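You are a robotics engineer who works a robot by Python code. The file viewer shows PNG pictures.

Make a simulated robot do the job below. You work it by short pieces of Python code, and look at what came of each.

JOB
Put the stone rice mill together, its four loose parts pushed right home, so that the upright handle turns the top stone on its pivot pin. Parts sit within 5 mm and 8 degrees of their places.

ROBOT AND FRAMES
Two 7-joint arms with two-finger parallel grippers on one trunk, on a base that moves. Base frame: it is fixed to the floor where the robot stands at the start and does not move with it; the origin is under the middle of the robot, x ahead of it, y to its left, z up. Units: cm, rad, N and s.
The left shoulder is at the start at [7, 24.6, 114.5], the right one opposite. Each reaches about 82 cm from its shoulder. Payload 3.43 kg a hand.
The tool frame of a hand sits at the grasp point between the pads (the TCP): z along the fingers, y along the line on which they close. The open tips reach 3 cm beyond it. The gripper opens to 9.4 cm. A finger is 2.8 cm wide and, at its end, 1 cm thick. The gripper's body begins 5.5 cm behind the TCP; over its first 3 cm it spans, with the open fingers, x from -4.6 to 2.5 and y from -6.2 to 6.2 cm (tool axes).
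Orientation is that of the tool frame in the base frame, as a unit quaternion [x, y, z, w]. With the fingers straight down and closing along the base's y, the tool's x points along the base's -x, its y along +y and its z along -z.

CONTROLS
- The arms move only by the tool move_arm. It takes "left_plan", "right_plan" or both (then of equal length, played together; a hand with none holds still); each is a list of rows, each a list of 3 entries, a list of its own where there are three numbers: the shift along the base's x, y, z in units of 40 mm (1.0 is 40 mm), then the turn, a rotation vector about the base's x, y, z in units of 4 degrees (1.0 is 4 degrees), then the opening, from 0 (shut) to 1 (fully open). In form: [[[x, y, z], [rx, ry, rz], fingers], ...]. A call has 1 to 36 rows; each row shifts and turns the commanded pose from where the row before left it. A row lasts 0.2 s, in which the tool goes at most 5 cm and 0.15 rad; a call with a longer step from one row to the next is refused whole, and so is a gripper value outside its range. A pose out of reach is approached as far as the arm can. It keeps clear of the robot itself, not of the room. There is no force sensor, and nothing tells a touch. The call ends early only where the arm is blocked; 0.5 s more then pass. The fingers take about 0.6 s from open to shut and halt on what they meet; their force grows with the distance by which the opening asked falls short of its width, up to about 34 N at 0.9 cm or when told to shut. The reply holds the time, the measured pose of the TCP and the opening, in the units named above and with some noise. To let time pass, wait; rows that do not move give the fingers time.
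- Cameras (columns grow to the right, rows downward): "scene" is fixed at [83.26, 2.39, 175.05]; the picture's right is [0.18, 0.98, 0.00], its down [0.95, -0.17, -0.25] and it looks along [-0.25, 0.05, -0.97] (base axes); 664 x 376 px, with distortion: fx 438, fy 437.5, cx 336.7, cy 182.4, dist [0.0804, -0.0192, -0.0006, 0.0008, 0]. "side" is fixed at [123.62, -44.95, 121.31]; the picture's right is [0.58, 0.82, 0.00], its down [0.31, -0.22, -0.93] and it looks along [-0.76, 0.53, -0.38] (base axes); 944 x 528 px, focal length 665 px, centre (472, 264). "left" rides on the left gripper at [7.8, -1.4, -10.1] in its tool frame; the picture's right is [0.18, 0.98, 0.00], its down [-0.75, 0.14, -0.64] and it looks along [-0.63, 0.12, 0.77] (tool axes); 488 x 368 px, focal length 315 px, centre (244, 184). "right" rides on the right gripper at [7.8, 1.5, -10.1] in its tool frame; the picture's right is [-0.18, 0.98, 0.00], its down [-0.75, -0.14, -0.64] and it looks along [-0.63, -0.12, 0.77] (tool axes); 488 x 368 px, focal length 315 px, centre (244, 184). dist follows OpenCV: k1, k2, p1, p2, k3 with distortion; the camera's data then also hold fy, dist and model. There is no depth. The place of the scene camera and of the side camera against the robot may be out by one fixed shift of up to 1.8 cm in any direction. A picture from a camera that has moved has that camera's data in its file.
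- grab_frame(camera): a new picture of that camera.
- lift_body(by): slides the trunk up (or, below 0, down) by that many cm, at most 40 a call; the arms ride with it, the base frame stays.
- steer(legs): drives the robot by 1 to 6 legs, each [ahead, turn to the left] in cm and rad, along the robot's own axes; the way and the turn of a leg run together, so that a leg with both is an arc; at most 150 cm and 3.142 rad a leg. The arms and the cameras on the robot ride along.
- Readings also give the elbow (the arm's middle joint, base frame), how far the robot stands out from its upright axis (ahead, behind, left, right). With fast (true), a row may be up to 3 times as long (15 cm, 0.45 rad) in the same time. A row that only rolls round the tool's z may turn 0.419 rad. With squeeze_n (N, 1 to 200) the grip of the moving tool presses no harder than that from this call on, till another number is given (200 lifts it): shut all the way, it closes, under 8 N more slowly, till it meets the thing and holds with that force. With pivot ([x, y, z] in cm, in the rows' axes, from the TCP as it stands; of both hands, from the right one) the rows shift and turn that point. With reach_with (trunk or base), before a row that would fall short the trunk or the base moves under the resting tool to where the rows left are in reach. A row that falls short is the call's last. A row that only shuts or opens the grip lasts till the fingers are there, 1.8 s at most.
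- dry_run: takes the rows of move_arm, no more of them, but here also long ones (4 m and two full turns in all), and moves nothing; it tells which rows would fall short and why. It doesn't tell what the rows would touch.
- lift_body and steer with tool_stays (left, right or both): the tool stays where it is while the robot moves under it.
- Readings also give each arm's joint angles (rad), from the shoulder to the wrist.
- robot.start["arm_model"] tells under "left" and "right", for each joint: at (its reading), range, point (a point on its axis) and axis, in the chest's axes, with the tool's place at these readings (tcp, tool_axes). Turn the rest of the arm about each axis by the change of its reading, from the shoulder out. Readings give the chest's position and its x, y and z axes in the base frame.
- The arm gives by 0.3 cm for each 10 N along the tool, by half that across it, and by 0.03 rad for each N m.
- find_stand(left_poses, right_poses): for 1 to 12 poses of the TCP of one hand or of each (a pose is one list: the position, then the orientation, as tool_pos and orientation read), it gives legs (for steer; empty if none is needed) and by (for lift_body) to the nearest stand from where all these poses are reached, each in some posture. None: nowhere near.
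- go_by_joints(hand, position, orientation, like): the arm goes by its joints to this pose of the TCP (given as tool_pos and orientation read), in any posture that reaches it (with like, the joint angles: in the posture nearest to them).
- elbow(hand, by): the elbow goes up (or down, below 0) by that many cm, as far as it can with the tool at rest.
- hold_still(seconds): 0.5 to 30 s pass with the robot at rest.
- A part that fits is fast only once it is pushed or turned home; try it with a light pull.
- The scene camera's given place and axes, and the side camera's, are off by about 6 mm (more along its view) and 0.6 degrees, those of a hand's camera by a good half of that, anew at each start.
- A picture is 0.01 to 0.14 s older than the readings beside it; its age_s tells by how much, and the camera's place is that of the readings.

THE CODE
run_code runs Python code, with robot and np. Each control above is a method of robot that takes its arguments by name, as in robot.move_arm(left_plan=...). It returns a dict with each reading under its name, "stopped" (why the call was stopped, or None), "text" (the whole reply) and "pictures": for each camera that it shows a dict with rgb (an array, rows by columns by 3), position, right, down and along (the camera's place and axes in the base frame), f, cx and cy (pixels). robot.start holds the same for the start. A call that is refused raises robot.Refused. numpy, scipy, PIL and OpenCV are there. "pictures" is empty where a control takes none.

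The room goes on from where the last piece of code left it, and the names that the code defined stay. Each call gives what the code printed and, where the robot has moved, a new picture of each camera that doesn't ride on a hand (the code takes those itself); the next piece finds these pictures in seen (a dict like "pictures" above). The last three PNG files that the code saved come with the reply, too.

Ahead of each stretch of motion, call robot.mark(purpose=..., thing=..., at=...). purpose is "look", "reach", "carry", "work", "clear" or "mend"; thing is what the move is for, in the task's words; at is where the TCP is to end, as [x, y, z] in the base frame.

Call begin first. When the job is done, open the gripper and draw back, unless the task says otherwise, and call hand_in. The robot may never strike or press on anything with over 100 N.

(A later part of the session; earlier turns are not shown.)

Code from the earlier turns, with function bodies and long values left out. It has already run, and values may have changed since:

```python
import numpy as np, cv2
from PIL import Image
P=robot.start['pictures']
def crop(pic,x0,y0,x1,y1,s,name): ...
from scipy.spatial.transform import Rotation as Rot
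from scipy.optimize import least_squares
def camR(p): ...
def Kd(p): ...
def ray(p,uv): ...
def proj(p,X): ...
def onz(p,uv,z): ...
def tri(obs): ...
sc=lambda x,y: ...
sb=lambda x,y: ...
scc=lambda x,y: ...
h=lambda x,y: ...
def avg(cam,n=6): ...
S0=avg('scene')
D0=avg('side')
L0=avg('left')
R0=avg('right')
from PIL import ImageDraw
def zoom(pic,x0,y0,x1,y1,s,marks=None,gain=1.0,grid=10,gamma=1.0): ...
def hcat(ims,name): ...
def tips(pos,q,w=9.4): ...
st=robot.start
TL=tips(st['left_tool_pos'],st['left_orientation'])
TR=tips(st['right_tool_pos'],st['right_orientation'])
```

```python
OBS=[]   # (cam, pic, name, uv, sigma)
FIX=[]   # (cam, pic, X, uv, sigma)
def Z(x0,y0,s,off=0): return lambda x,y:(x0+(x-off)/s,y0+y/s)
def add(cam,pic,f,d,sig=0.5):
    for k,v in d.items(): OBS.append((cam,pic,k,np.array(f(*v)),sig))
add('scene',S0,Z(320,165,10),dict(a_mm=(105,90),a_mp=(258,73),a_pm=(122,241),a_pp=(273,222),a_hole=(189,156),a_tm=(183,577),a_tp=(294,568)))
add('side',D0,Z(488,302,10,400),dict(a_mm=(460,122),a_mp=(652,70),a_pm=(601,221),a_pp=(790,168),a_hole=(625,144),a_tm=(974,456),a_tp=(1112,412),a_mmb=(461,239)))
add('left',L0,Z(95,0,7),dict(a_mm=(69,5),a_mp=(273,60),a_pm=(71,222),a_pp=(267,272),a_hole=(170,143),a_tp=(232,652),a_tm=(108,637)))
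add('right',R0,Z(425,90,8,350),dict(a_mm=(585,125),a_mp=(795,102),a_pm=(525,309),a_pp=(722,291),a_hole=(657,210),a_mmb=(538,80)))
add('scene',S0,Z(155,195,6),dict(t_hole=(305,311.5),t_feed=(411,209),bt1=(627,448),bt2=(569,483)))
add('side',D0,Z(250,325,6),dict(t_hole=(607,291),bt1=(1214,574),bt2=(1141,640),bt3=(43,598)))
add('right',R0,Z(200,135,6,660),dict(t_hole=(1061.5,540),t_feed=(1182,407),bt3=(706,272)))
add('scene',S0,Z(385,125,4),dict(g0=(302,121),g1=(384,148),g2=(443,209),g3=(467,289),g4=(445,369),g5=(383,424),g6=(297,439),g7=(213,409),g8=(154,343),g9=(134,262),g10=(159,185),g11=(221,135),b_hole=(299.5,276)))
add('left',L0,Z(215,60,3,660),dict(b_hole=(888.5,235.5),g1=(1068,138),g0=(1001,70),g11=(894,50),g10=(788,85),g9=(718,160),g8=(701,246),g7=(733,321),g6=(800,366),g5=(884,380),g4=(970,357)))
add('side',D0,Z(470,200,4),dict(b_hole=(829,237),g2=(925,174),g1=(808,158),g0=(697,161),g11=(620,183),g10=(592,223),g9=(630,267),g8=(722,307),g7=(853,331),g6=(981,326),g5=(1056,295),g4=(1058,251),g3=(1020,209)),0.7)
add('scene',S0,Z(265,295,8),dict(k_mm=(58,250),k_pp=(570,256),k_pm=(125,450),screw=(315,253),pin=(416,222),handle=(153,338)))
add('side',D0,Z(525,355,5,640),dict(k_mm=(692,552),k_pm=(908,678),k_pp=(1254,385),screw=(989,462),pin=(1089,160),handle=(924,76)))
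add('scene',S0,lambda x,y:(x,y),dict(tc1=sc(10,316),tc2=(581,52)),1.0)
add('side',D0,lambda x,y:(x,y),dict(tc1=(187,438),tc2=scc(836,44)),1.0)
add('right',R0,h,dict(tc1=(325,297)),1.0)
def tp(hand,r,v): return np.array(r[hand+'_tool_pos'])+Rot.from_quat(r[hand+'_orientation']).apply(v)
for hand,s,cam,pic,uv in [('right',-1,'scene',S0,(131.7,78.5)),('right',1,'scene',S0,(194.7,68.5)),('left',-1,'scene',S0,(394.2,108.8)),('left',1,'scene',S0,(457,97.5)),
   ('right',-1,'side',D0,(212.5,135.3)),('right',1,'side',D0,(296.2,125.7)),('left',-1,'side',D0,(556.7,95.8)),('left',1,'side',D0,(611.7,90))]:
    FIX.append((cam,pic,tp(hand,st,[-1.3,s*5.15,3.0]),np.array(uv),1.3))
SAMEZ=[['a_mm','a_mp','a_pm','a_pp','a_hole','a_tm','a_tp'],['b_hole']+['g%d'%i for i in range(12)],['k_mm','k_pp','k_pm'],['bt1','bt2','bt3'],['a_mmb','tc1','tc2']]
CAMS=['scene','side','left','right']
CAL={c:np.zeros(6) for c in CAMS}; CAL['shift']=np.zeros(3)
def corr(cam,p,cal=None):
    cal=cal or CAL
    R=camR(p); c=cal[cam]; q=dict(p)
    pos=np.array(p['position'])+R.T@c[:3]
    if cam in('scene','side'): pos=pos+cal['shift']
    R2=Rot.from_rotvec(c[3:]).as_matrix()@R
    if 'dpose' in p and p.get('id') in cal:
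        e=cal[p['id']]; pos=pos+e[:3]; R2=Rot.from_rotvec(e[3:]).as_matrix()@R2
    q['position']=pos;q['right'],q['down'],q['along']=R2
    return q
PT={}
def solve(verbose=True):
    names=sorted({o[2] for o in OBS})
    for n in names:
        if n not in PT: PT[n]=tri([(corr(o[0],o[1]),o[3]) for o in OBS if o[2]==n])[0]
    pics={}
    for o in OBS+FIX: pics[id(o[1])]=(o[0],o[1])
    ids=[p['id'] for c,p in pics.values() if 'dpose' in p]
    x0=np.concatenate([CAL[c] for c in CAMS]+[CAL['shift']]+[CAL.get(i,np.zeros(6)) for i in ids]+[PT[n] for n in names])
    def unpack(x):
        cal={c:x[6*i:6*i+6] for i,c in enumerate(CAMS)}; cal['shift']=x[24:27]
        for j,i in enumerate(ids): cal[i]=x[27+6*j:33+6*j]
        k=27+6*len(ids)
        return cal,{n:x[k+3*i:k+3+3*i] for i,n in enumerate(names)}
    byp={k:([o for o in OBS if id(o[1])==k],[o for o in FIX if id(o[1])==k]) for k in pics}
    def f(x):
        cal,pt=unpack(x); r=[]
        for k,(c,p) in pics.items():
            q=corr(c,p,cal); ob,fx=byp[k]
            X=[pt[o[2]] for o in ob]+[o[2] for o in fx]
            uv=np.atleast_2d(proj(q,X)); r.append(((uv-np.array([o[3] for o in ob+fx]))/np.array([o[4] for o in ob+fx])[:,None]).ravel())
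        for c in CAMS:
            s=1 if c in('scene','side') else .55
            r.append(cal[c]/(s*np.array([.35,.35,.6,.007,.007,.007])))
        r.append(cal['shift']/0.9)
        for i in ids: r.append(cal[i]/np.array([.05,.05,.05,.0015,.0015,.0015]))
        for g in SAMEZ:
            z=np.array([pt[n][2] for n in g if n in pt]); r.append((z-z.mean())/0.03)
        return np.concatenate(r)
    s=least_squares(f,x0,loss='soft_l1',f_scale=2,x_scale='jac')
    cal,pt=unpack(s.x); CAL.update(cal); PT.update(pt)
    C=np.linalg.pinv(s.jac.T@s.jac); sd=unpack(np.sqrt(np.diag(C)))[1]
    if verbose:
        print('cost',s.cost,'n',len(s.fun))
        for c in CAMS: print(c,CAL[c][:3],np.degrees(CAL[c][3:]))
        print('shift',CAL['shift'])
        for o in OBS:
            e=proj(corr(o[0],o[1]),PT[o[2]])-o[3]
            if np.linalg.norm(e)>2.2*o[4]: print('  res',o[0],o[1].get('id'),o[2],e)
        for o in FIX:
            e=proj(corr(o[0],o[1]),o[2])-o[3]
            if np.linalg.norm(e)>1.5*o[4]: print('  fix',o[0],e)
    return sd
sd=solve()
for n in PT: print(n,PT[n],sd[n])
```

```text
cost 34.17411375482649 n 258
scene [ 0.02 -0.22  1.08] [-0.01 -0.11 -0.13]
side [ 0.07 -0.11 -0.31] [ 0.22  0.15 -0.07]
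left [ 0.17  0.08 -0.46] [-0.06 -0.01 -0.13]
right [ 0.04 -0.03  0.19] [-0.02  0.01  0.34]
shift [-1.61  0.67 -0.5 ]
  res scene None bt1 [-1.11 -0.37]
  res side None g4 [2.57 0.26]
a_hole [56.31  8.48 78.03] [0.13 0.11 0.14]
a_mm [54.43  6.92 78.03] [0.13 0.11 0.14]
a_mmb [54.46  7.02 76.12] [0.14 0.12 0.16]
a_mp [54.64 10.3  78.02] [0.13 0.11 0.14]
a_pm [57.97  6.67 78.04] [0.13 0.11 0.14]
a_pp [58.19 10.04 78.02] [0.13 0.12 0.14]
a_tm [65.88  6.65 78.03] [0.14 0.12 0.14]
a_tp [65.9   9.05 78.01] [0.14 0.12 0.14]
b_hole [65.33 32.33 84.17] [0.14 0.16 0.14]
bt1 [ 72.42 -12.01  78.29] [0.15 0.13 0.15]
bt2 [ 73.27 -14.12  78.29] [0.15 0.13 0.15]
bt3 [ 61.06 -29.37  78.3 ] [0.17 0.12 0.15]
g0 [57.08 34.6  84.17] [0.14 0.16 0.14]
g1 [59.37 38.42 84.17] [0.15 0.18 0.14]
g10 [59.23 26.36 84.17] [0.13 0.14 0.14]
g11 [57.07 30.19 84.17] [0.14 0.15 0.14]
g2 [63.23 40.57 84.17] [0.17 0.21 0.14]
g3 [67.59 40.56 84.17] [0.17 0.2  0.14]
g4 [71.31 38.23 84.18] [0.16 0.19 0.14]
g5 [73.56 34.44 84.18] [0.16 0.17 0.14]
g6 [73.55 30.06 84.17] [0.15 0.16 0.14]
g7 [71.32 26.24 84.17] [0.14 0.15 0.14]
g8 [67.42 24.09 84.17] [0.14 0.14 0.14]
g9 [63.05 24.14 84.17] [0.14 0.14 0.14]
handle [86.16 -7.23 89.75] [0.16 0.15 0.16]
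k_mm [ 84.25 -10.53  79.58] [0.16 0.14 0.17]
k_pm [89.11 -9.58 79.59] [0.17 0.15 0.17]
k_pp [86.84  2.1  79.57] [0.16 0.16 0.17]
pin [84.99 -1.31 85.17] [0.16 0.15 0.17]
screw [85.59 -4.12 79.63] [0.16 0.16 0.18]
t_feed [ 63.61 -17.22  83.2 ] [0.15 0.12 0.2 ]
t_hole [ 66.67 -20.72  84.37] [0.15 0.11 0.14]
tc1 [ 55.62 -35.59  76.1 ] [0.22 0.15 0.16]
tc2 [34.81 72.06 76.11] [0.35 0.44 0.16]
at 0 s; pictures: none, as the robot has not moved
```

```python
Sc=corr('scene',S0);Dc=corr('side',D0);Lc=corr('left',L0);Rc=corr('right',R0)
def circ(c,r,z,n=72): 
    a=np.linspace(0,2*np.pi,n,endpoint=False); return np.c_[c[0]+r*np.cos(a),c[1]+r*np.sin(a),np.full(n,z)]
def oncyl(p,uv,c,r):
    o,v=ray(p,uv); d=o[:2]-c[:2]; a=v[:2]@v[:2]; b=2*d@v[:2]; cc=d@d-r*r
    t=(-b-np.sqrt(b*b-4*a*cc))/(2*a); return o+t*v
T=PT['t_hole'];B=PT['b_hole']
f=Z(250,325,6)
for uv in [(1080,270),(500,576),(800,520),(700,67),(300,150)]:
    X=onz(Dc,f(*uv),T[2]); print('top r',np.linalg.norm(X[:2]-T[:2]))
for uv in [(73,410),(1130,310),(1134,520),(100,620)]:
    o,v=ray(Dc,f(*uv)); n=np.array([-v[1],v[0]]);n/=np.linalg.norm(n); print('sil',(T[:2]-o[:2])@n)
for uv in [(306,701),(455,723),(463,828),(318,801),(530,660),(530,915)]:
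    X=oncyl(Dc,f(*uv),T,9.0); print(X,np.degrees(np.arctan2(*(X-T)[1::-1])))
for uv in [(554,297),(660,286)]: print('hole r',np.linalg.norm((onz(Dc,f(*uv),T[2])-T)))
f=Z(525,355,5,640)
def sil(p,uv,c):
    o,v=ray(p,uv); n=np.array([-v[1],v[0]]);n/=np.linalg.norm(n); t=(c[:2]-o[:2])@v[:2]/(v[:2]@v[:2]); return round((c[:2]-o[:2])@n,2),round(o[2]+t*v[2],2)
for uv in [(1046,190),(1131,195),(1030,385),(1112,390),(1064,158),(1115,160)]: print('pin',sil(Dc,f(*uv),PT['pin']))
for uv in [(879,76),(970,78),(846,100),(1002,125),(831,230),(998,250),(827,530),(966,545)]: print('handle',sil(Dc,f(*uv),PT['handle']))
f=Z(385,125,4)
for uv in [(299,114),(473,280),(128,260),(284,276),(315,276)]: print('bed r',np.linalg.norm(onz(Sc,f(*uv),B[2])-B))
m=np.vstack([circ(T,9,78.3),circ(T,9,83.4),circ(T,8.2,84.37)])
zoom(D0,250,325,460,500,5,proj(Dc,m)).save('a.png')
m=np.vstack([circ(B,9,B[2]),circ(B,14,82.7),circ(B,12,82.7),circ(B,14,76.6)])
hcat([zoom(D0,570,220,790,360,4,proj(Dc,m)),zoom(S0,385,125,550,270,3,proj(Sc,m))],'b.png')
```

```text
top r 8.15173363771837
top r 8.166368029126142
top r 7.911825875436846
top r 7.975855531746138
top r 8.028386819608178
sil -8.84982181450882
sil 8.998272048309147
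sil 8.975728227528858
sil -8.903404446208755
[ 71.56 -28.28  82.18] -57.13470847310149
[ 73.45 -26.64  82.24] -41.109816770800336
[ 73.42 -26.67  80.24] -41.42249935036322
[ 71.55 -28.28  80.28] -57.164303058685306
[ 74.21 -25.64  83.44] -33.12249824175977
[ 74.   -25.95  78.6 ] -35.5509106793538
hole r 0.8665839707613023
hole r 0.9320434414455764
pin (np.float64(-0.78), np.float64(84.36))
pin (np.float64(0.84), np.float64(84.51))
pin (np.float64(-0.76), np.float64(79.75))
pin (np.float64(0.85), np.float64(79.91))
pin (np.float64(-0.49), np.float64(85.14))
pin (np.float64(0.47), np.float64(85.24))
handle (np.float64(-0.78), np.float64(89.67))
handle (np.float64(0.81), np.float64(89.81))
handle (np.float64(-1.33), np.float64(89.12))
handle (np.float64(1.43), np.float64(88.93))
handle (np.float64(-1.46), np.float64(86.37))
handle (np.float64(1.53), np.float64(86.31))
handle (np.float64(-1.2), np.float64(79.66))
handle (np.float64(1.39), np.float64(79.71))
bed r 8.895691260205306
bed r 8.852393287786553
bed r 8.860103901793885
bed r 0.7900775787654511
bed r 0.8040081693958165
at 0 s; pictures: a.png, b.png
```

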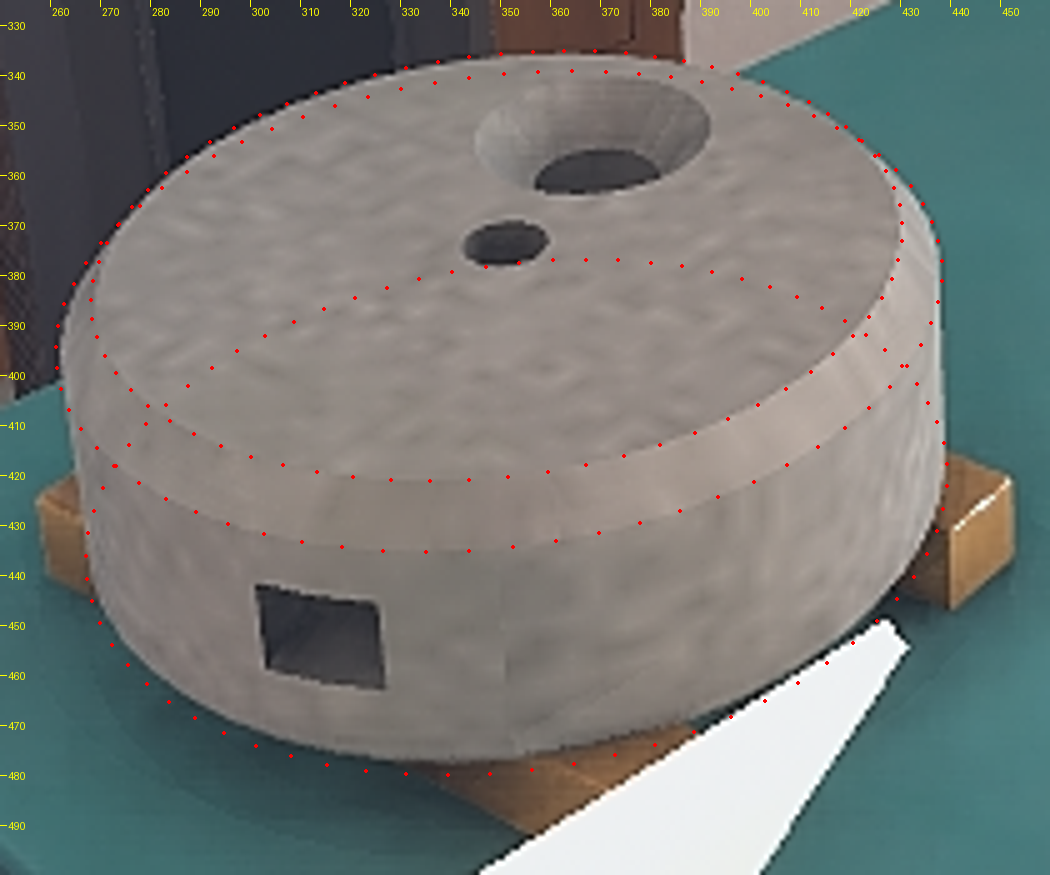

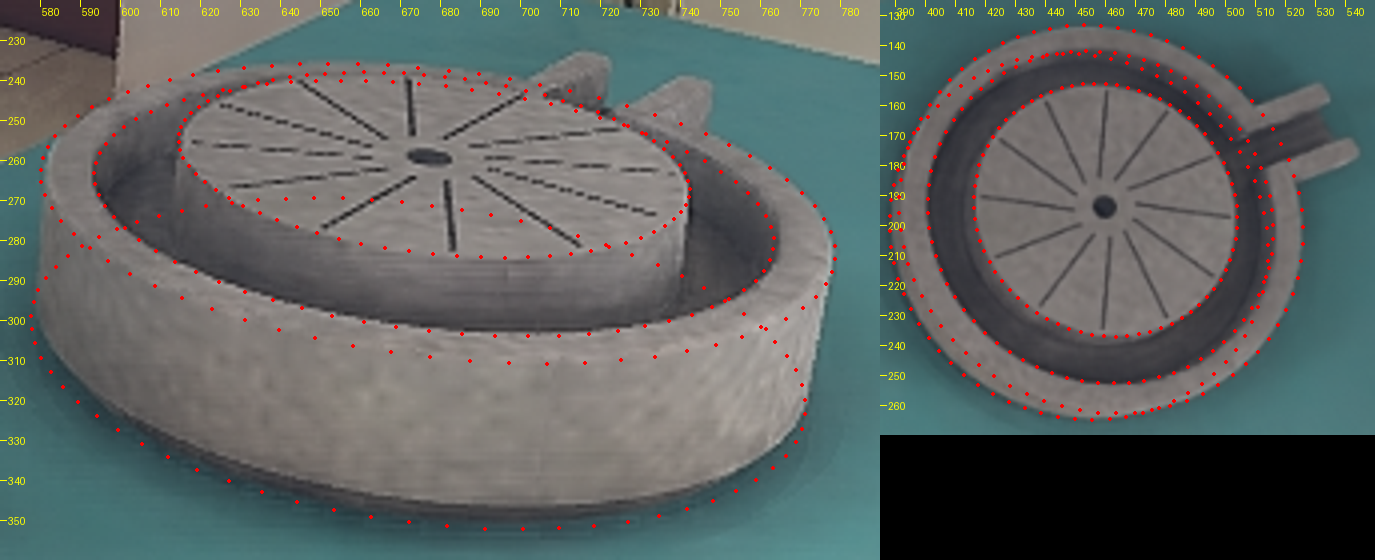

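```python
AM=robot.start['arm_model']
def fk(hand,q):
    m=AM[hand]; R=np.eye(3); t=np.zeros(3); pts=[];axs=[]
    for i in range(7):
        a=np.array(m['axis'][i]);p=np.array(m['point'][i])
        pts.append(R@p+t);axs.append(R@a)
        Ri=Rot.from_rotvec(a/np.linalg.norm(a)*(q[i]-m['at'][i])).as_matrix()
        t=t+R@(p-Ri@p); R=R@Ri
    return R@np.array(m['tcp'])+t, R@np.array(m['tool_axes']).T, np.array(pts),np.array(axs)
def ori(az,pitch,camup=True):
    # fingers point to azimuth az (deg), pitch below horizontal; closing axis level; camera above (camup) or below/behind
    a,p=np.radians(az),np.radians(pitch)
    z=np.array([np.cos(a)*np.cos(p),np.sin(a)*np.cos(p),-np.sin(p)])
    x=np.array([np.cos(a)*np.sin(p),np.sin(a)*np.sin(p),np.cos(p)])*(1 if camup else -1)
    return Rot.from_matrix(np.c_[x,np.cross(z,x),z])
def ik(hand,pos,R,stand,q0,it=150):
    Rb=Rot.from_euler('z',stand[2]); pl=Rb.inv().apply(np.array(pos)-[stand[0],stand[1],stand[3]]); Rl=(Rb.inv()*R).as_matrix()
    rg=np.array(AM[hand]['range']); q=np.array(q0,float); mid=rg.mean(1); hw=(rg[:,1]-rg[:,0])/2
    for k in range(it):
        p,M,pts,axs=fk(hand,q)
        e=np.r_[(pl-p)/30,Rot.from_matrix(Rl@M.T).as_rotvec()]
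        J=np.vstack([np.cross(axs,p-pts).T/30,axs.T])
        Ji=J.T@np.linalg.inv(J@J.T+1e-3*np.eye(6))
        g=-((q-mid)/hw)**5*0.15
        dq=Ji@e+(np.eye(7)-np.linalg.pinv(J)@J)@g
        dq*=min(1,0.2/np.abs(dq).max()); q=np.clip(q+dq,rg[:,0],rg[:,1])
        if np.linalg.norm(e)<1e-4 and k>8: break
    return q,np.linalg.norm(e),Rb.apply(pts[3])+[stand[0],stand[1],stand[3]]
def follow(hand,keys,stand,q0,verbose=True):
    q=np.array(q0);p,M,_,_=fk(hand,q);Rb=Rot.from_euler('z',stand[2])
    p=Rb.apply(p)+[stand[0],stand[1],stand[3]];R=Rb*Rot.from_matrix(M)
    for name,p1,R1 in keys:
        rv=(R1*R.inv()).as_rotvec();worst=0
        for s in np.linspace(0,1,9)[1:]:
            q,e,el=ik(hand,p+(np.array(p1)-p)*s,Rot.from_rotvec(rv*s)*R,stand,q,40);worst=max(worst,e)
        p,R=np.array(p1,float),R1
        if verbose: print(hand,name,q,'err %.3f %.3f'%(e,worst),'elbow',el)
    return q
def uz(az): return np.array([np.cos(np.radians(az)),np.sin(np.radians(az)),0])
def sq(c,az,z,pitch=20): return np.r_[c[:2],z]-uz(az)*10.9, ori(az,pitch)
PIN=PT['pin'];HN=PT['handle']
stand=(27,2.6,0.19,114.5)
q=follow('left',[('pin',[85,-1.3,85],ori(-30,60,False)),('bed',[65.3,32.3,93],ori(0,60,False)),('mid',[68,10,100],ori(90,90,False)),('pick',*sq(T,255,81.7)),('lift',*sq(T,255,94)),('over',*sq(B,270,94)),('place',*sq(B,270,87.6))],stand,AM['left']['at'])
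q=follow('right',[('pick',*sq(T,75,81.7)),('lift',*sq(T,75,94)),('over',*sq(B,90,94)),('place',*sq(B,90,87.6))],stand,AM['right']['at'])
q=follow('right',[('pin',[85,-1.3,85],ori(20,90,False)),('bed',[65.3,32.3,93],ori(30,90,False))],stand,AM['right']['at'])
for uv in [(30,333),(45,333),(2,350),(152,368)]: print(onz(Sc,uv,78))
```

```text
left pin [ 1.73 -0.16  0.93  1.18 -1.34 -0.7   0.92] err 0.000 0.000 elbow [ 58.13  26.42 117.34]
left bed [ 2.2   1.23  0.73  2.44 -1.8  -1.17  1.48] err 0.000 0.000 elbow [ 34.59  56.25 119.63]
left mid [ 2.57 -0.03  0.74  1.82 -0.17 -1.06  2.62] err 0.000 0.000 elbow [ 47.06  28.62 137.49]
left pick [ 1.24  0.    1.18  1.11  0.08 -0.87  1.46] err 0.000 0.000 elbow [ 56.29  30.63 104.13]
left lift [ 1.55  0.1   1.19  1.41  0.15 -0.78  1.6 ] err 0.000 0.000 elbow [ 57.73  33.67 112.75]
left over [ 1.83  1.24  0.83  1.44  0.37 -1.76  1.64] err 0.000 0.000 elbow [ 35.64  56.48 115.48]
left place [ 1.69  1.12  0.76  1.32  0.46 -1.72  1.44] err 0.000 0.000 elbow [ 38.92  55.54 114.08]
right pick [ 1.82  2.04  0.64  1.79 -0.04 -1.26  1.35] err 0.000 0.000 elbow [ 33.15 -48.4  109.35]
right lift [ 1.31  2.16  1.28  2.05  0.1  -1.31  1.52] err 0.000 0.000 elbow [ 30.1  -48.   117.19]
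right over [ 1.58  0.53  1.14  2.01 -0.46  0.16  1.82] err 0.000 0.000 elbow [ 66.73 -27.34 113.55]
right place [ 1.29  0.54  1.25  1.9  -0.32  0.1   1.47] err 0.000 0.000 elbow [ 65.46 -27.68 106.38]
right pin [ 1.76  0.47  0.98  1.42 -0.93 -1.31  1.05] err 0.000 0.000 elbow [ 66.86 -25.81 118.07]
right bed [ 1.63 -0.4   1.4   0.88 -0.87 -1.75  1.52] err 0.095 0.095 elbow [ 60.91  -1.71 115.47]
[ 76.  -58.1  78. ]
[ 76.59 -55.29  78.  ]
[ 78.12 -63.24  78.  ]
[ 87.38 -35.2   78.  ]
at 0 s; pictures: none, as the robot has not moved
```

```python
robot.mark(purpose='reach',thing='pivot pin',at=[85,-1.3,85])
r=robot.steer(legs=[[27.5,0.08]])
print(r['text'])
LAST=r
NID=[0]
def shot(cam,n=4):
    p=avg(cam,n); NID[0]+=1
    if cam in('left','right'): p['dpose']=True; p['id']='%s%d'%(cam,NID[0])
    return p
L1=shot('left');R1=shot('right');S1=shot('scene');D1=shot('side')
allp=np.array([PT[n] for n in PT])
zoom(L1,0,0,488,368,2,proj(corr('left',L1),allp),grid=50).save('a.png');zoom(R1,0,0,488,368,2,proj(corr('right',R1),allp),grid=50).save('b.png')
```

```text
time: 2.1
left_tool_pos: [77.67, 28.64, 110.62]
left_orientation: [-0.042, 0.999, 0.001, 0.001]
left_gripper_width: 9.4
left_joint angles: [2.728, 0.227, 0.239, 1.6, 0.079, -1.41, 0.661]
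left_elbow: [45.86, 33.27, 139.24]
right_tool_pos: [66.8, -14.54, 107.99]
right_orientation: [-0.044, 0.999, 0.001, 0.002]
right_gripper_width: 9.39
right_joint angles: [2.92, 0.656, 0.527, 2.204, -0.335, -1.41, 1.225]
right_elbow: [45.8, -38.39, 137.11]
trunk travel left (down, up): [-72.5, 11.5]
robot x, y, heading: [27.72, 0.9, 0.09]
stands out: [58.1, 27.2, 36.8, 48.8]
chest position: [27.34, 1.02, 114.49]
chest axes: [[0.9964, 0.0853, 0.0017], [-0.0853, 0.9964, 0.0002], [-0.0017, -0.0003, 1.0]]
at 2 s; pictures: scene, side, a.png, b.png
```

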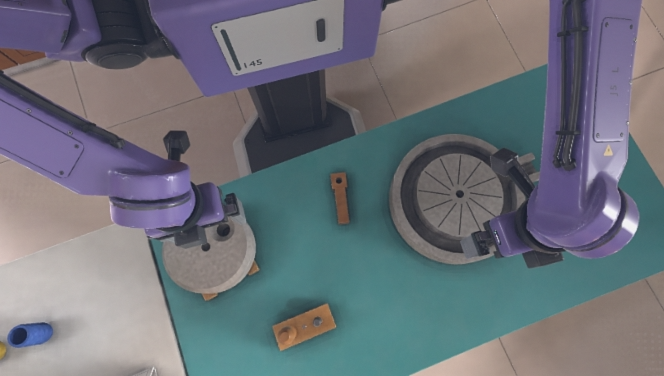

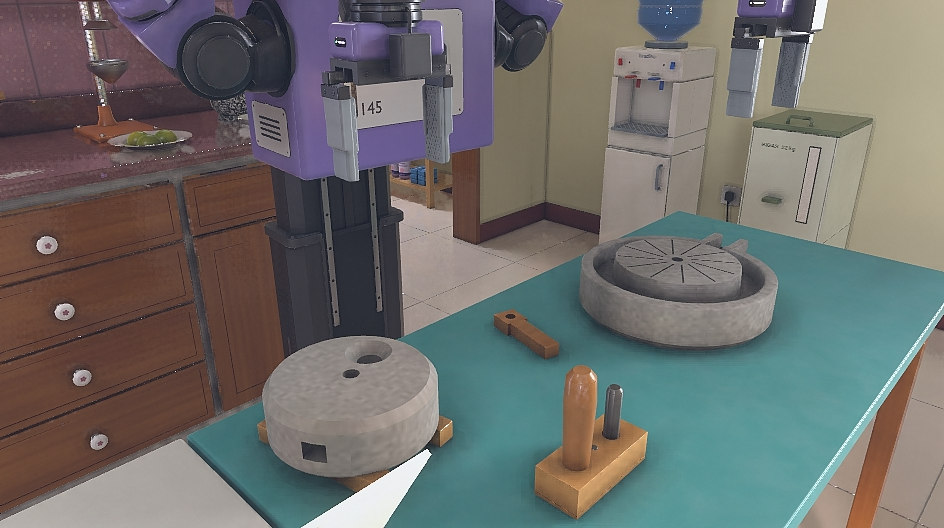

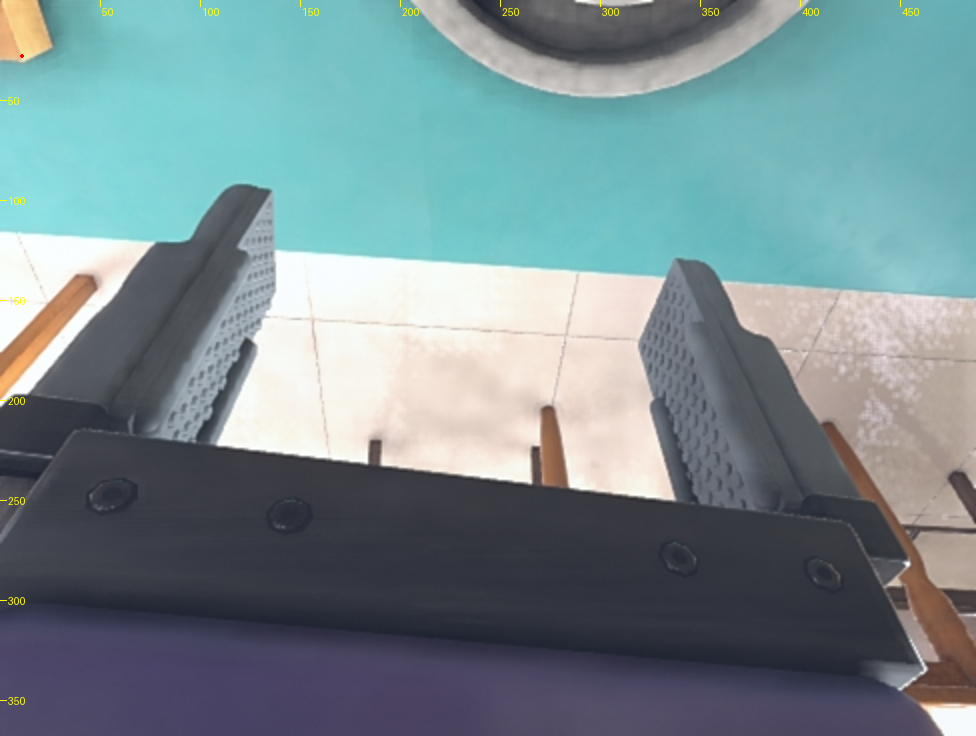

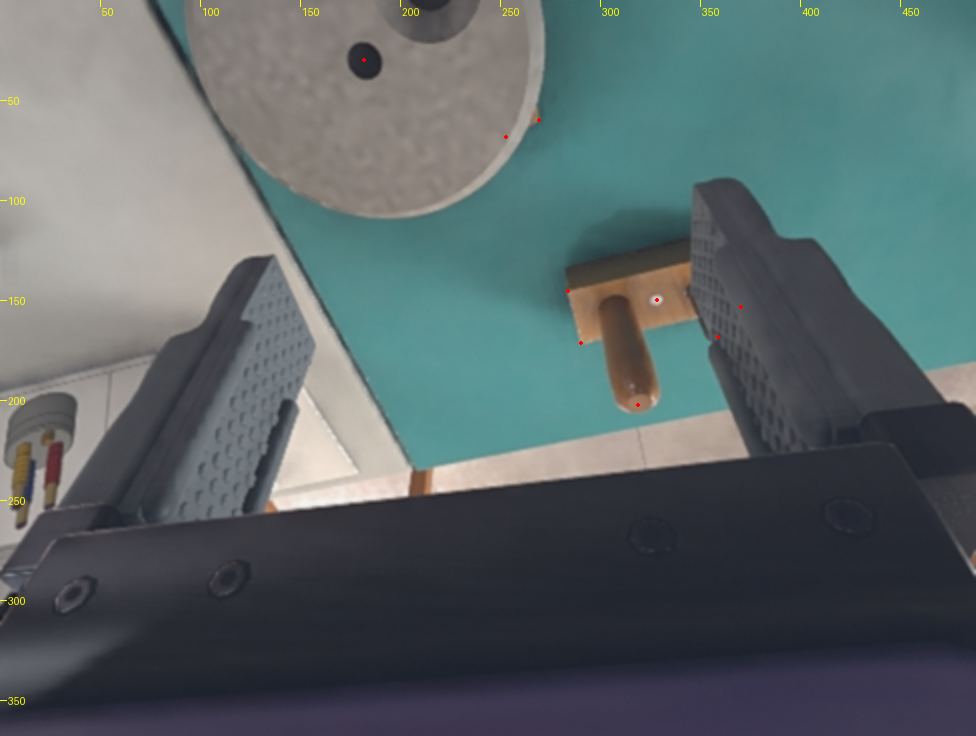

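```python
CMD={}
def meas(hand,r=None):
    r=r or LAST; return np.array(r[hand+'_tool_pos']),Rot.from_quat(r[hand+'_orientation'])
def sync(hand,g=None):
    p,R=meas(hand); CMD[hand]=[p,R,CMD[hand][2] if g is None else g]
sync('left',1.0);sync('right',1.0)
from scipy.interpolate import CubicSpline
def traj(hand,keys,n=None,v=3.5,w=0.12,blend=0.25):
    """keys: list of (pos,R,g); smooth, corner-rounded path sampled with an ease-in/out profile"""
    K=[CMD[hand]]+[[np.array(k[0],float),k[1],k[2]] for k in keys]
    d=[max(np.linalg.norm(b[0]-a[0])/v,(b[1]*a[1].inv()).magnitude()/w,1e-3) for a,b in zip(K,K[1:])]
    s=np.r_[0,np.cumsum(d)]; tot=s[-1]
    def at(u):
        i=min(max(np.searchsorted(s,u,side='right')-1,0),len(d)-1); t=(u-s[i])/d[i]; a,b=K[i],K[i+1]
        return a[0]+(b[0]-a[0])*t, Rot.from_rotvec((b[1]*a[1].inv()).as_rotvec()*t)*a[1], a[2]+(b[2]-a[2])*t
    def atb(u):
        for j in range(1,len(d)):
            hb=min(blend*min(d[j-1],d[j])*2,0.5*min(d[j-1],d[j]))
            if abs(u-s[j])<hb:
                t=(u-s[j]+hb)/(2*hb); p0=at(s[j]-hb)[0];p2=at(s[j]+hb)[0]
                _,R,g=at(u); return (1-t)**2*p0+2*t*(1-t)*K[j][0]+t*t*p2,R,g
        return at(u)
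    if n is None: n=int(np.ceil(tot))+3
    ramp=min(3.,n/2); tt=np.arange(n)+.5; vel=np.minimum(1,np.minimum(tt,n-tt)/ramp); u=np.cumsum(vel)/vel.sum()*tot
    return [atb(x) for x in u]
def rows(hand,poses):
    p,R,_=CMD[hand]; out=[]
    for p1,R1,g in poses:
        out.append([((p1-p)/4).tolist(),(np.degrees((R1*R.inv()).as_rotvec())/4).tolist(),float(np.clip(g,0,1))]); p,R=p1,R1
    return out
def report(hs=('left','right')):
    for hd in hs:
        p,R=meas(hd); c=CMD[hd]
        print(hd,'at',p,'err',p-c[0],'rot err deg',np.degrees((R*c[1].inv()).as_rotvec()),'w',LAST[hd+'_gripper_width'],'q',LAST[hd+'_joint angles'],'elbow',LAST[hd+'_elbow'])
    print('t',LAST['time'],'stopped',LAST['stopped'],'chest',LAST['chest position'])
def play(left=None,right=None,dry=False,**kw):
    global LAST
    pl={k:v for k,v in(('left',left),('right',right)) if v is not None}
    n=max(len(v) for v in pl.values()); pl={k:list(v)+[v[-1]]*(n-len(v)) for k,v in pl.items()}
    args={k+'_plan':rows(k,v) for k,v in pl.items()}
    if dry: print(n,'rows:',robot.dry_run(**args)['text']); return
    LAST=robot.move_arm(**args,**kw)
    for k,v in pl.items(): CMD[k]=list(v[-1])
    report(tuple(pl))
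    if LAST['stopped']: print(LAST['text'])
    return LAST
add('right',R1,h,dict(t_hole=(365,60.5),screw=(656,300),k_pm=(582,344)),0.6)
Rp=ori(-45,80,False)
gp=np.array([85.0,-1.3,85.0])
tl=traj('left',[(gp+[0,0,6.5],Rp,0.45)])
play(left=tl,dry=True)
play(left=traj('left',[(gp+[0,0,6.5],Rp,0.45),(gp,Rp,0.45)]),dry=True)
```

```text
14 rows: every row is in reach
16 rows: every row is in reach
at 2 s; pictures: scene, side
```

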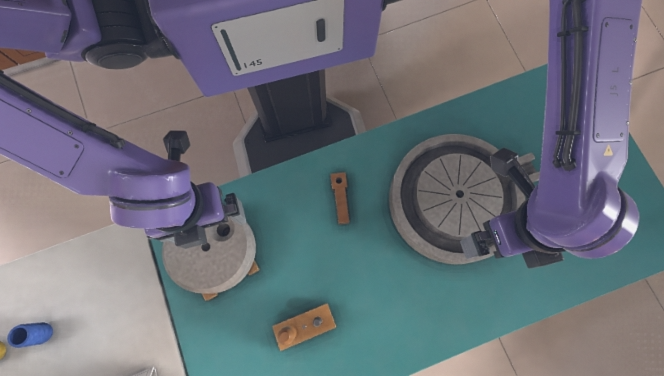

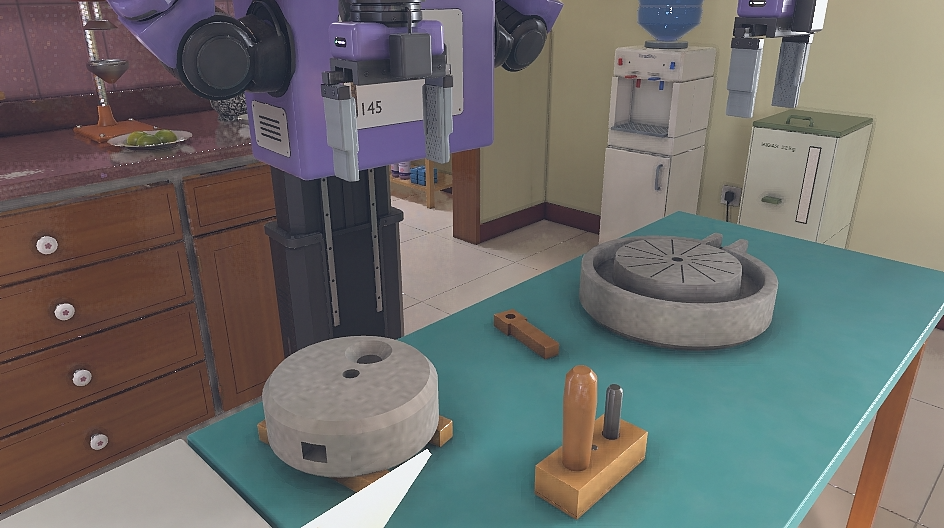

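```python
gp=np.array([85.0,-1.3,85.0])-0.25*uz(-45)
robot.mark(purpose='reach',thing='pivot pin',at=gp.tolist())
play(left=traj('left',[(gp+[0,0,6.5],Rp,0.45)]))
L2=shot('left')
allp=np.array([PT[n] for n in PT])
zoom(L2,0,0,488,368,2,proj(corr('left',L2),allp),grid=50).save('a.png')
zoom(L2,170,0,370,200,5,proj(corr('left',L2),allp),grid=10).save('b.png')
```

```text
left at [84.92 -1.03 91.45] err [ 0.1   0.09 -0.05] rot err deg [0.19 0.12 0.31] w 4.24 q [2.058, -0.262, 0.6, 1.11, -0.199, -1.004, 0.173] elbow [58.71, 19.52, 125.3]
t 5.3 stopped None chest [27.61, 1.07, 114.26]
at 5 s; pictures: scene, side, a.png, b.png
```

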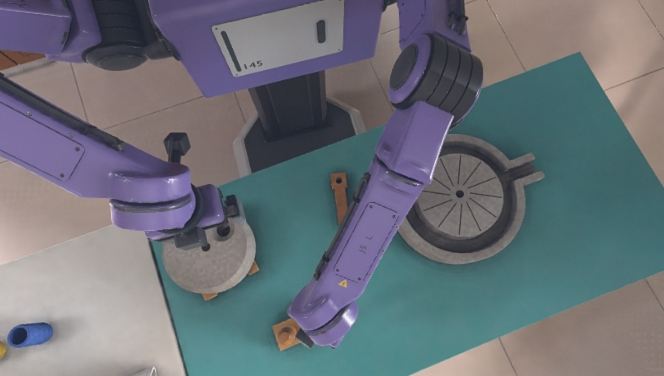

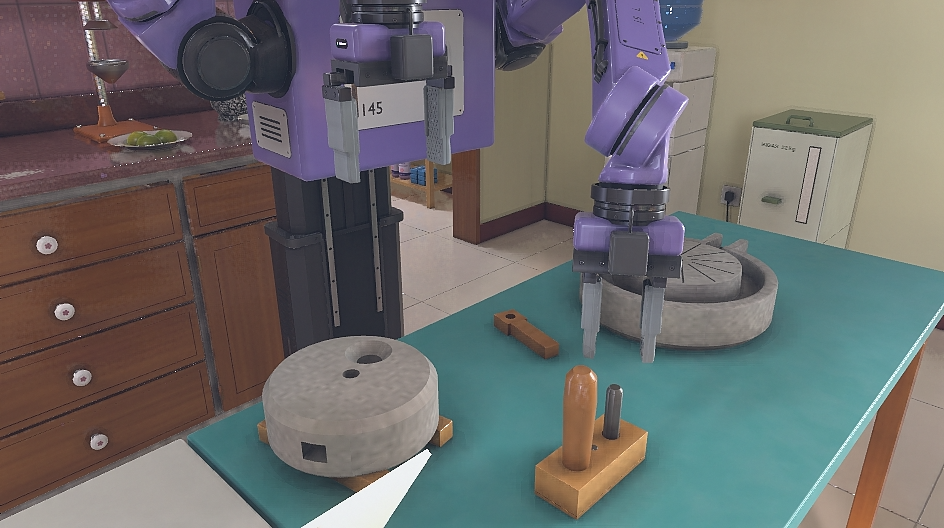

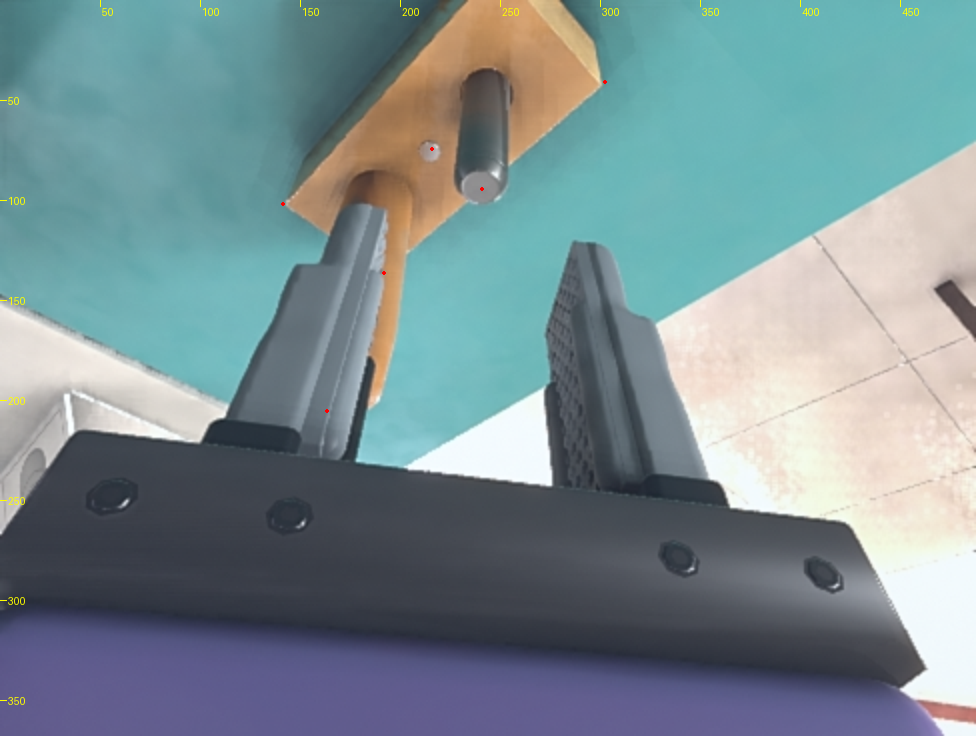

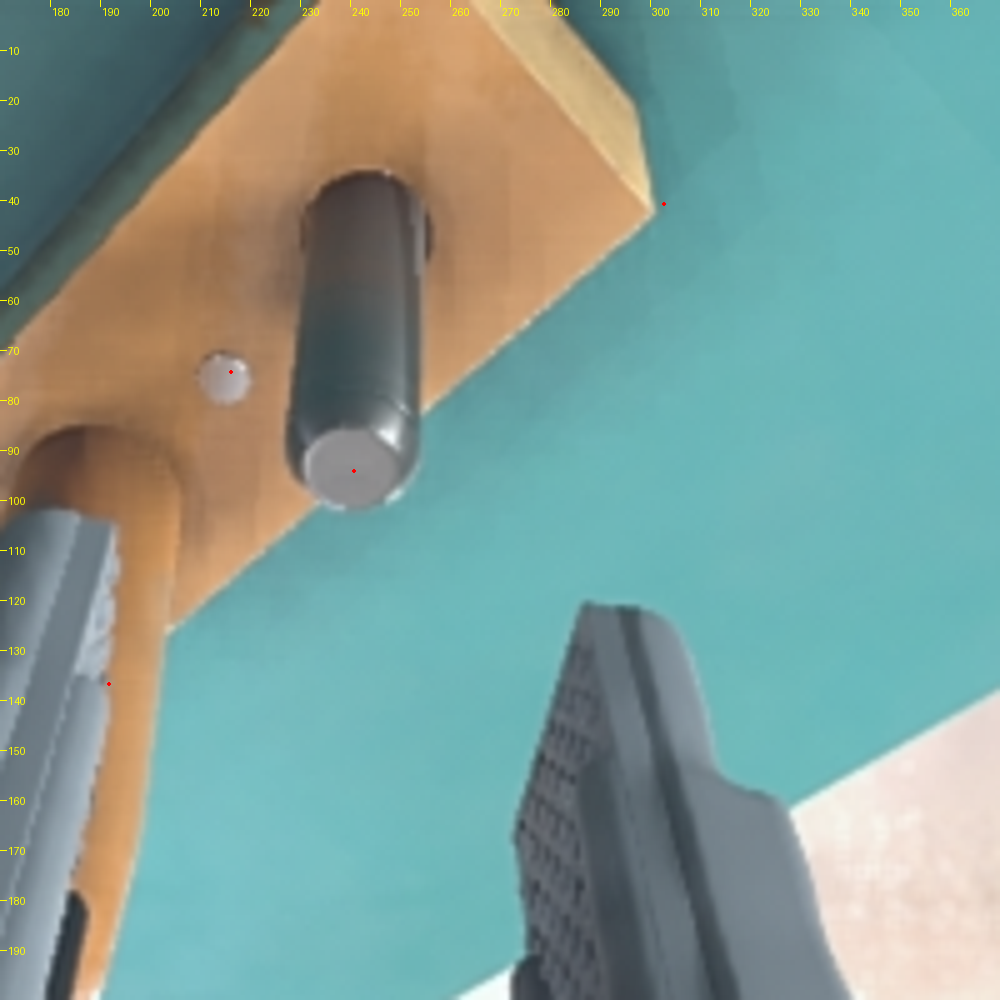

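```python
add('left',L2,Z(170,0,5),dict(pin=(351,469),screw=(225,378),k_pp=(654,212)),0.7)
add('left',L2,h,dict(k_mm=(285,205)),0.8)
sd=solve()
for n in('pin','handle','b_hole','t_hole','a_hole'): print(n,PT[n],sd[n])
def toolray(cam,pic,uv,hand=None,r=None):
    p,R=meas(hand or cam,r); q=dict(pic); q.pop('dpose',None); o,v=ray(corr(cam,q),uv); return R.inv().apply(o-p),R.inv().apply(v)
for uv in [Z(170,0,5)(584,603),Z(170,0,5)(513,838),Z(170,0,5)(117,523)]:
    o,v=toolray('left',L2,uv); print(o,o+v*(3-o[2])/v[2])
```

```text
cost 36.547970980338405 n 284
scene [ 0.02 -0.26  0.95] [-0.03 -0.11 -0.13]
side [ 0.08 -0.07 -0.35] [ 0.16  0.17 -0.11]
left [ 0.22  0.06 -0.52] [-0.05  0.02 -0.12]
right [ 0.01 -0.03  0.17] [-0.05  0.02  0.35]
shift [-1.57  0.64 -0.55]
  res scene None bt1 [-1.11 -0.35]
  res side None g4 [2.69 0.2 ]
pin [84.98 -1.3  85.07] [0.11 0.11 0.14]
handle [86.19 -7.26 89.69] [0.13 0.13 0.14]
b_hole [65.32 32.36 84.12] [0.13 0.14 0.13]
t_hole [ 66.67 -20.76  84.32] [0.11 0.1  0.13]
a_hole [56.28  8.47 77.99] [0.11 0.1  0.13]
[  8.2   -1.32 -10.34] [1.4  2.01 3.  ]
[  8.2   -1.32 -10.34] [-1.42  2.01  3.  ]
[  8.2   -1.32 -10.34] [ 1.41 -2.4   3.  ]
at 5 s; pictures: none, as the robot has not moved
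```

```python
hcat([zoom(L1,105,80,155,170,7),zoom(L1,305,115,365,205,7)],'a.png')
hcat([zoom(R1,110,115,170,205,7),zoom(R1,330,80,390,170,7)],'b.png')
def toolpic(cam,pic,r):
    p,R=meas(cam,r); q={k:pic[k] for k in('f','cx','cy')}
    q['position']=R.inv().apply(np.array(pic['position'])-p)
    for k in('right','down','along'): q[k]=R.inv().apply(pic[k])
    return q
print(toolpic('left',L2,LAST)); print(toolpic('left',L0,st)); print(toolpic('right',R0,st));print(toolpic('left',P['left'],st)); print(toolpic('right',P['right'],st))
```

```text
{'f': 315.3, 'cx': 244.0, 'cy': 184.0, 'position': array([ 7.88, -1.48, -9.9 ]), 'right': array([0.18, 0.98, 0.  ]), 'down': array([-0.75,  0.14, -0.64]), 'along': array([-0.63,  0.12,  0.77])}
{'f': 315.3, 'cx': 244.0, 'cy': 184.0, 'position': array([ 7.75, -1.45, -9.99]), 'right': array([0.18, 0.98, 0.  ]), 'down': array([-0.75,  0.14, -0.64]), 'along': array([-0.63,  0.12,  0.77])}
{'f': 315.3, 'cx': 244.0, 'cy': 184.0, 'position': array([  7.84,   1.27, -10.12]), 'right': array([-0.18,  0.98,  0.  ]), 'down': array([-0.75, -0.14, -0.64]), 'along': array([-0.63, -0.12,  0.77])}
{'f': 315.3, 'cx': 244.0, 'cy': 184.0, 'position': array([ 7.75, -1.45, -9.99]), 'right': array([0.18, 0.98, 0.  ]), 'down': array([-0.75,  0.14, -0.64]), 'along': array([-0.63,  0.12,  0.77])}
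{'f': 315.3, 'cx': 244.0, 'cy': 184.0, 'position': array([  7.84,   1.27, -10.12]), 'right': array([-0.18,  0.98,  0.  ]), 'down': array([-0.75, -0.14, -0.64]), 'along': array([-0.63, -0.12,  0.77])}
at 5 s; pictures: a.png, b.png
```

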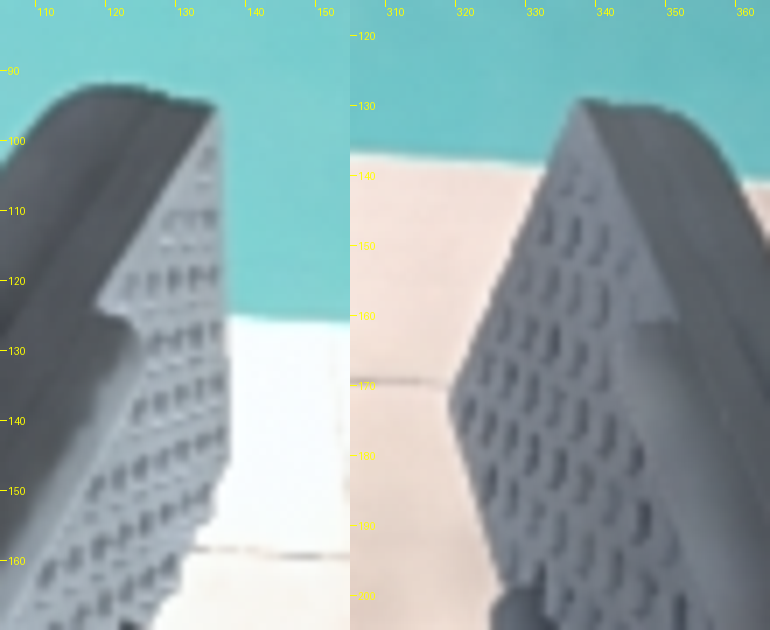

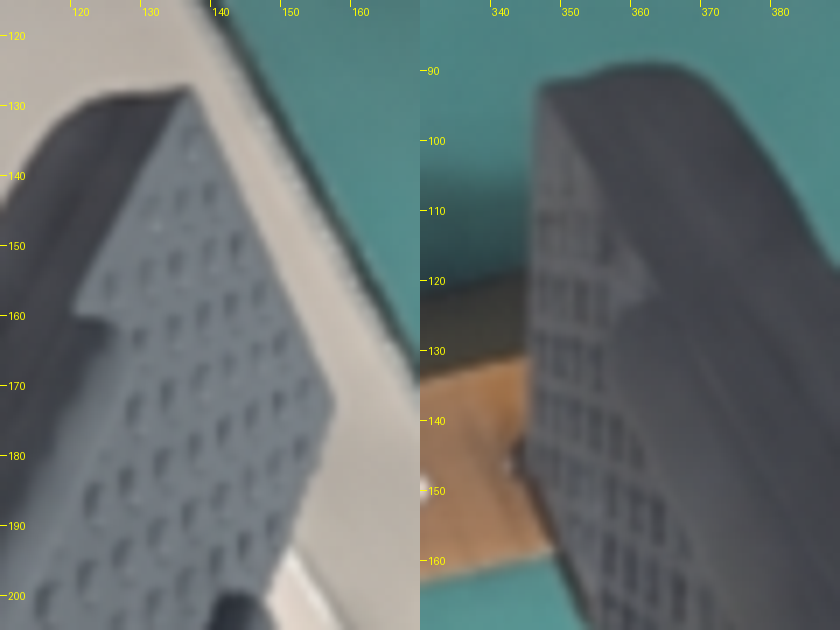

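```python
MOUNT={}
for cam,s in(('left',-1),('right',1)):
    q=toolpic(cam,P[cam],st); q['position']=np.array([7.8,s*1.45,-10.06]); MOUNT[cam]=q
def fx(cam,X,uv,s=1.0): FIX.append((cam,MOUNT[cam],np.array(X,float),np.array(uv),s))
f=Z(105,80,7);fx('left',(1.4,-4.76,3),f(218,104));fx('left',(-1.4,-4.76,3),f(232,455),1.5)
f=Z(305,115,7,350);fx('left',(1.4,4.76,3),f(579,98));fx('left',(-1.4,4.76,3),f(448,402))
f=Z(170,0,5);fx('left',(1.4,2.18,3),f(584,603));fx('left',(-1.4,2.18,3),f(513,838));fx('left',(1.4,-2.18,3),f(117,523))
f=Z(110,115,7);fx('right',(1.4,-4.76,3),f(192,85));fx('right',(-1.4,-4.76,3),f(337,402))
f=Z(330,80,7,420);fx('right',(1.4,4.76,3),f(537,82))
sd=solve()
for n in('pin','handle','b_hole','t_hole','a_hole'): print(n,PT[n],sd[n])
for o in FIX[8:]: print(o[0],proj(corr(o[0],o[1]),o[2])-o[3])
```

```text
cost 41.1159301916954 n 304
scene [ 0.   -0.29  0.94] [-0.05 -0.12 -0.06]
side [ 0.12 -0.05 -0.39] [ 0.18  0.23 -0.08]
left [ 0.4  -0.   -0.47] [-0.01  0.1  -0.05]
right [ 0.08 -0.04  0.15] [-0.07  0.04  0.4 ]
shift [-1.47  0.72 -0.53]
  res scene None bt1 [-1.12 -0.36]
  res side None g4 [2.58 0.24]
pin [85.03 -1.19 85.01] [0.08 0.07 0.11]
handle [86.25 -7.16 89.65] [0.1  0.1  0.12]
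b_hole [65.3  32.48 84.06] [0.09 0.09 0.11]
t_hole [ 66.7  -20.7   84.26] [0.07 0.07 0.11]
a_hole [56.28  8.56 77.92] [0.07 0.07 0.1 ]
left [ 0.53 -0.17]
left [0.3  1.45]
left [ 0.2  -0.12]
left [-0.3  1.3]
left [-0.48 -0.49]
left [-0.39 -0.91]
left [ 0.86 -0.13]
right [-0.19 -0.82]
right [0.19 0.73]
right [0.12 0.16]
at 5 s; pictures: none, as the robot has not moved
```

```python
gp=np.array([85.03,-1.19,85.0])-0.25*uz(-45)-[0.05,0.05,0]
robot.mark(purpose='reach',thing='pivot pin',at=gp.tolist())
t=traj('left',[(gp,Rp,0.45)],n=6)
play(left=t+[(gp,Rp,0.0)])
L3=shot('left');r3=LAST
zoom(L3,0,0,488,368,2,grid=50).save('a.png')
D3=shot('side'); zoom(D3,525,280,695,525,4).save('b.png')
```

```text
left at [84.95 -1.08 84.9 ] err [ 0.15 -0.02 -0.1 ] rot err deg [-0.04  0.08 -0.11] w 1.52 q [1.883, -0.269, 0.599, 1.038, -0.347, -0.929, 0.183] elbow [59.92, 19.33, 120.76]
t 7.3 stopped None chest [27.6, 1.09, 114.24]
at 7 s; pictures: scene, side, a.png, b.png
```

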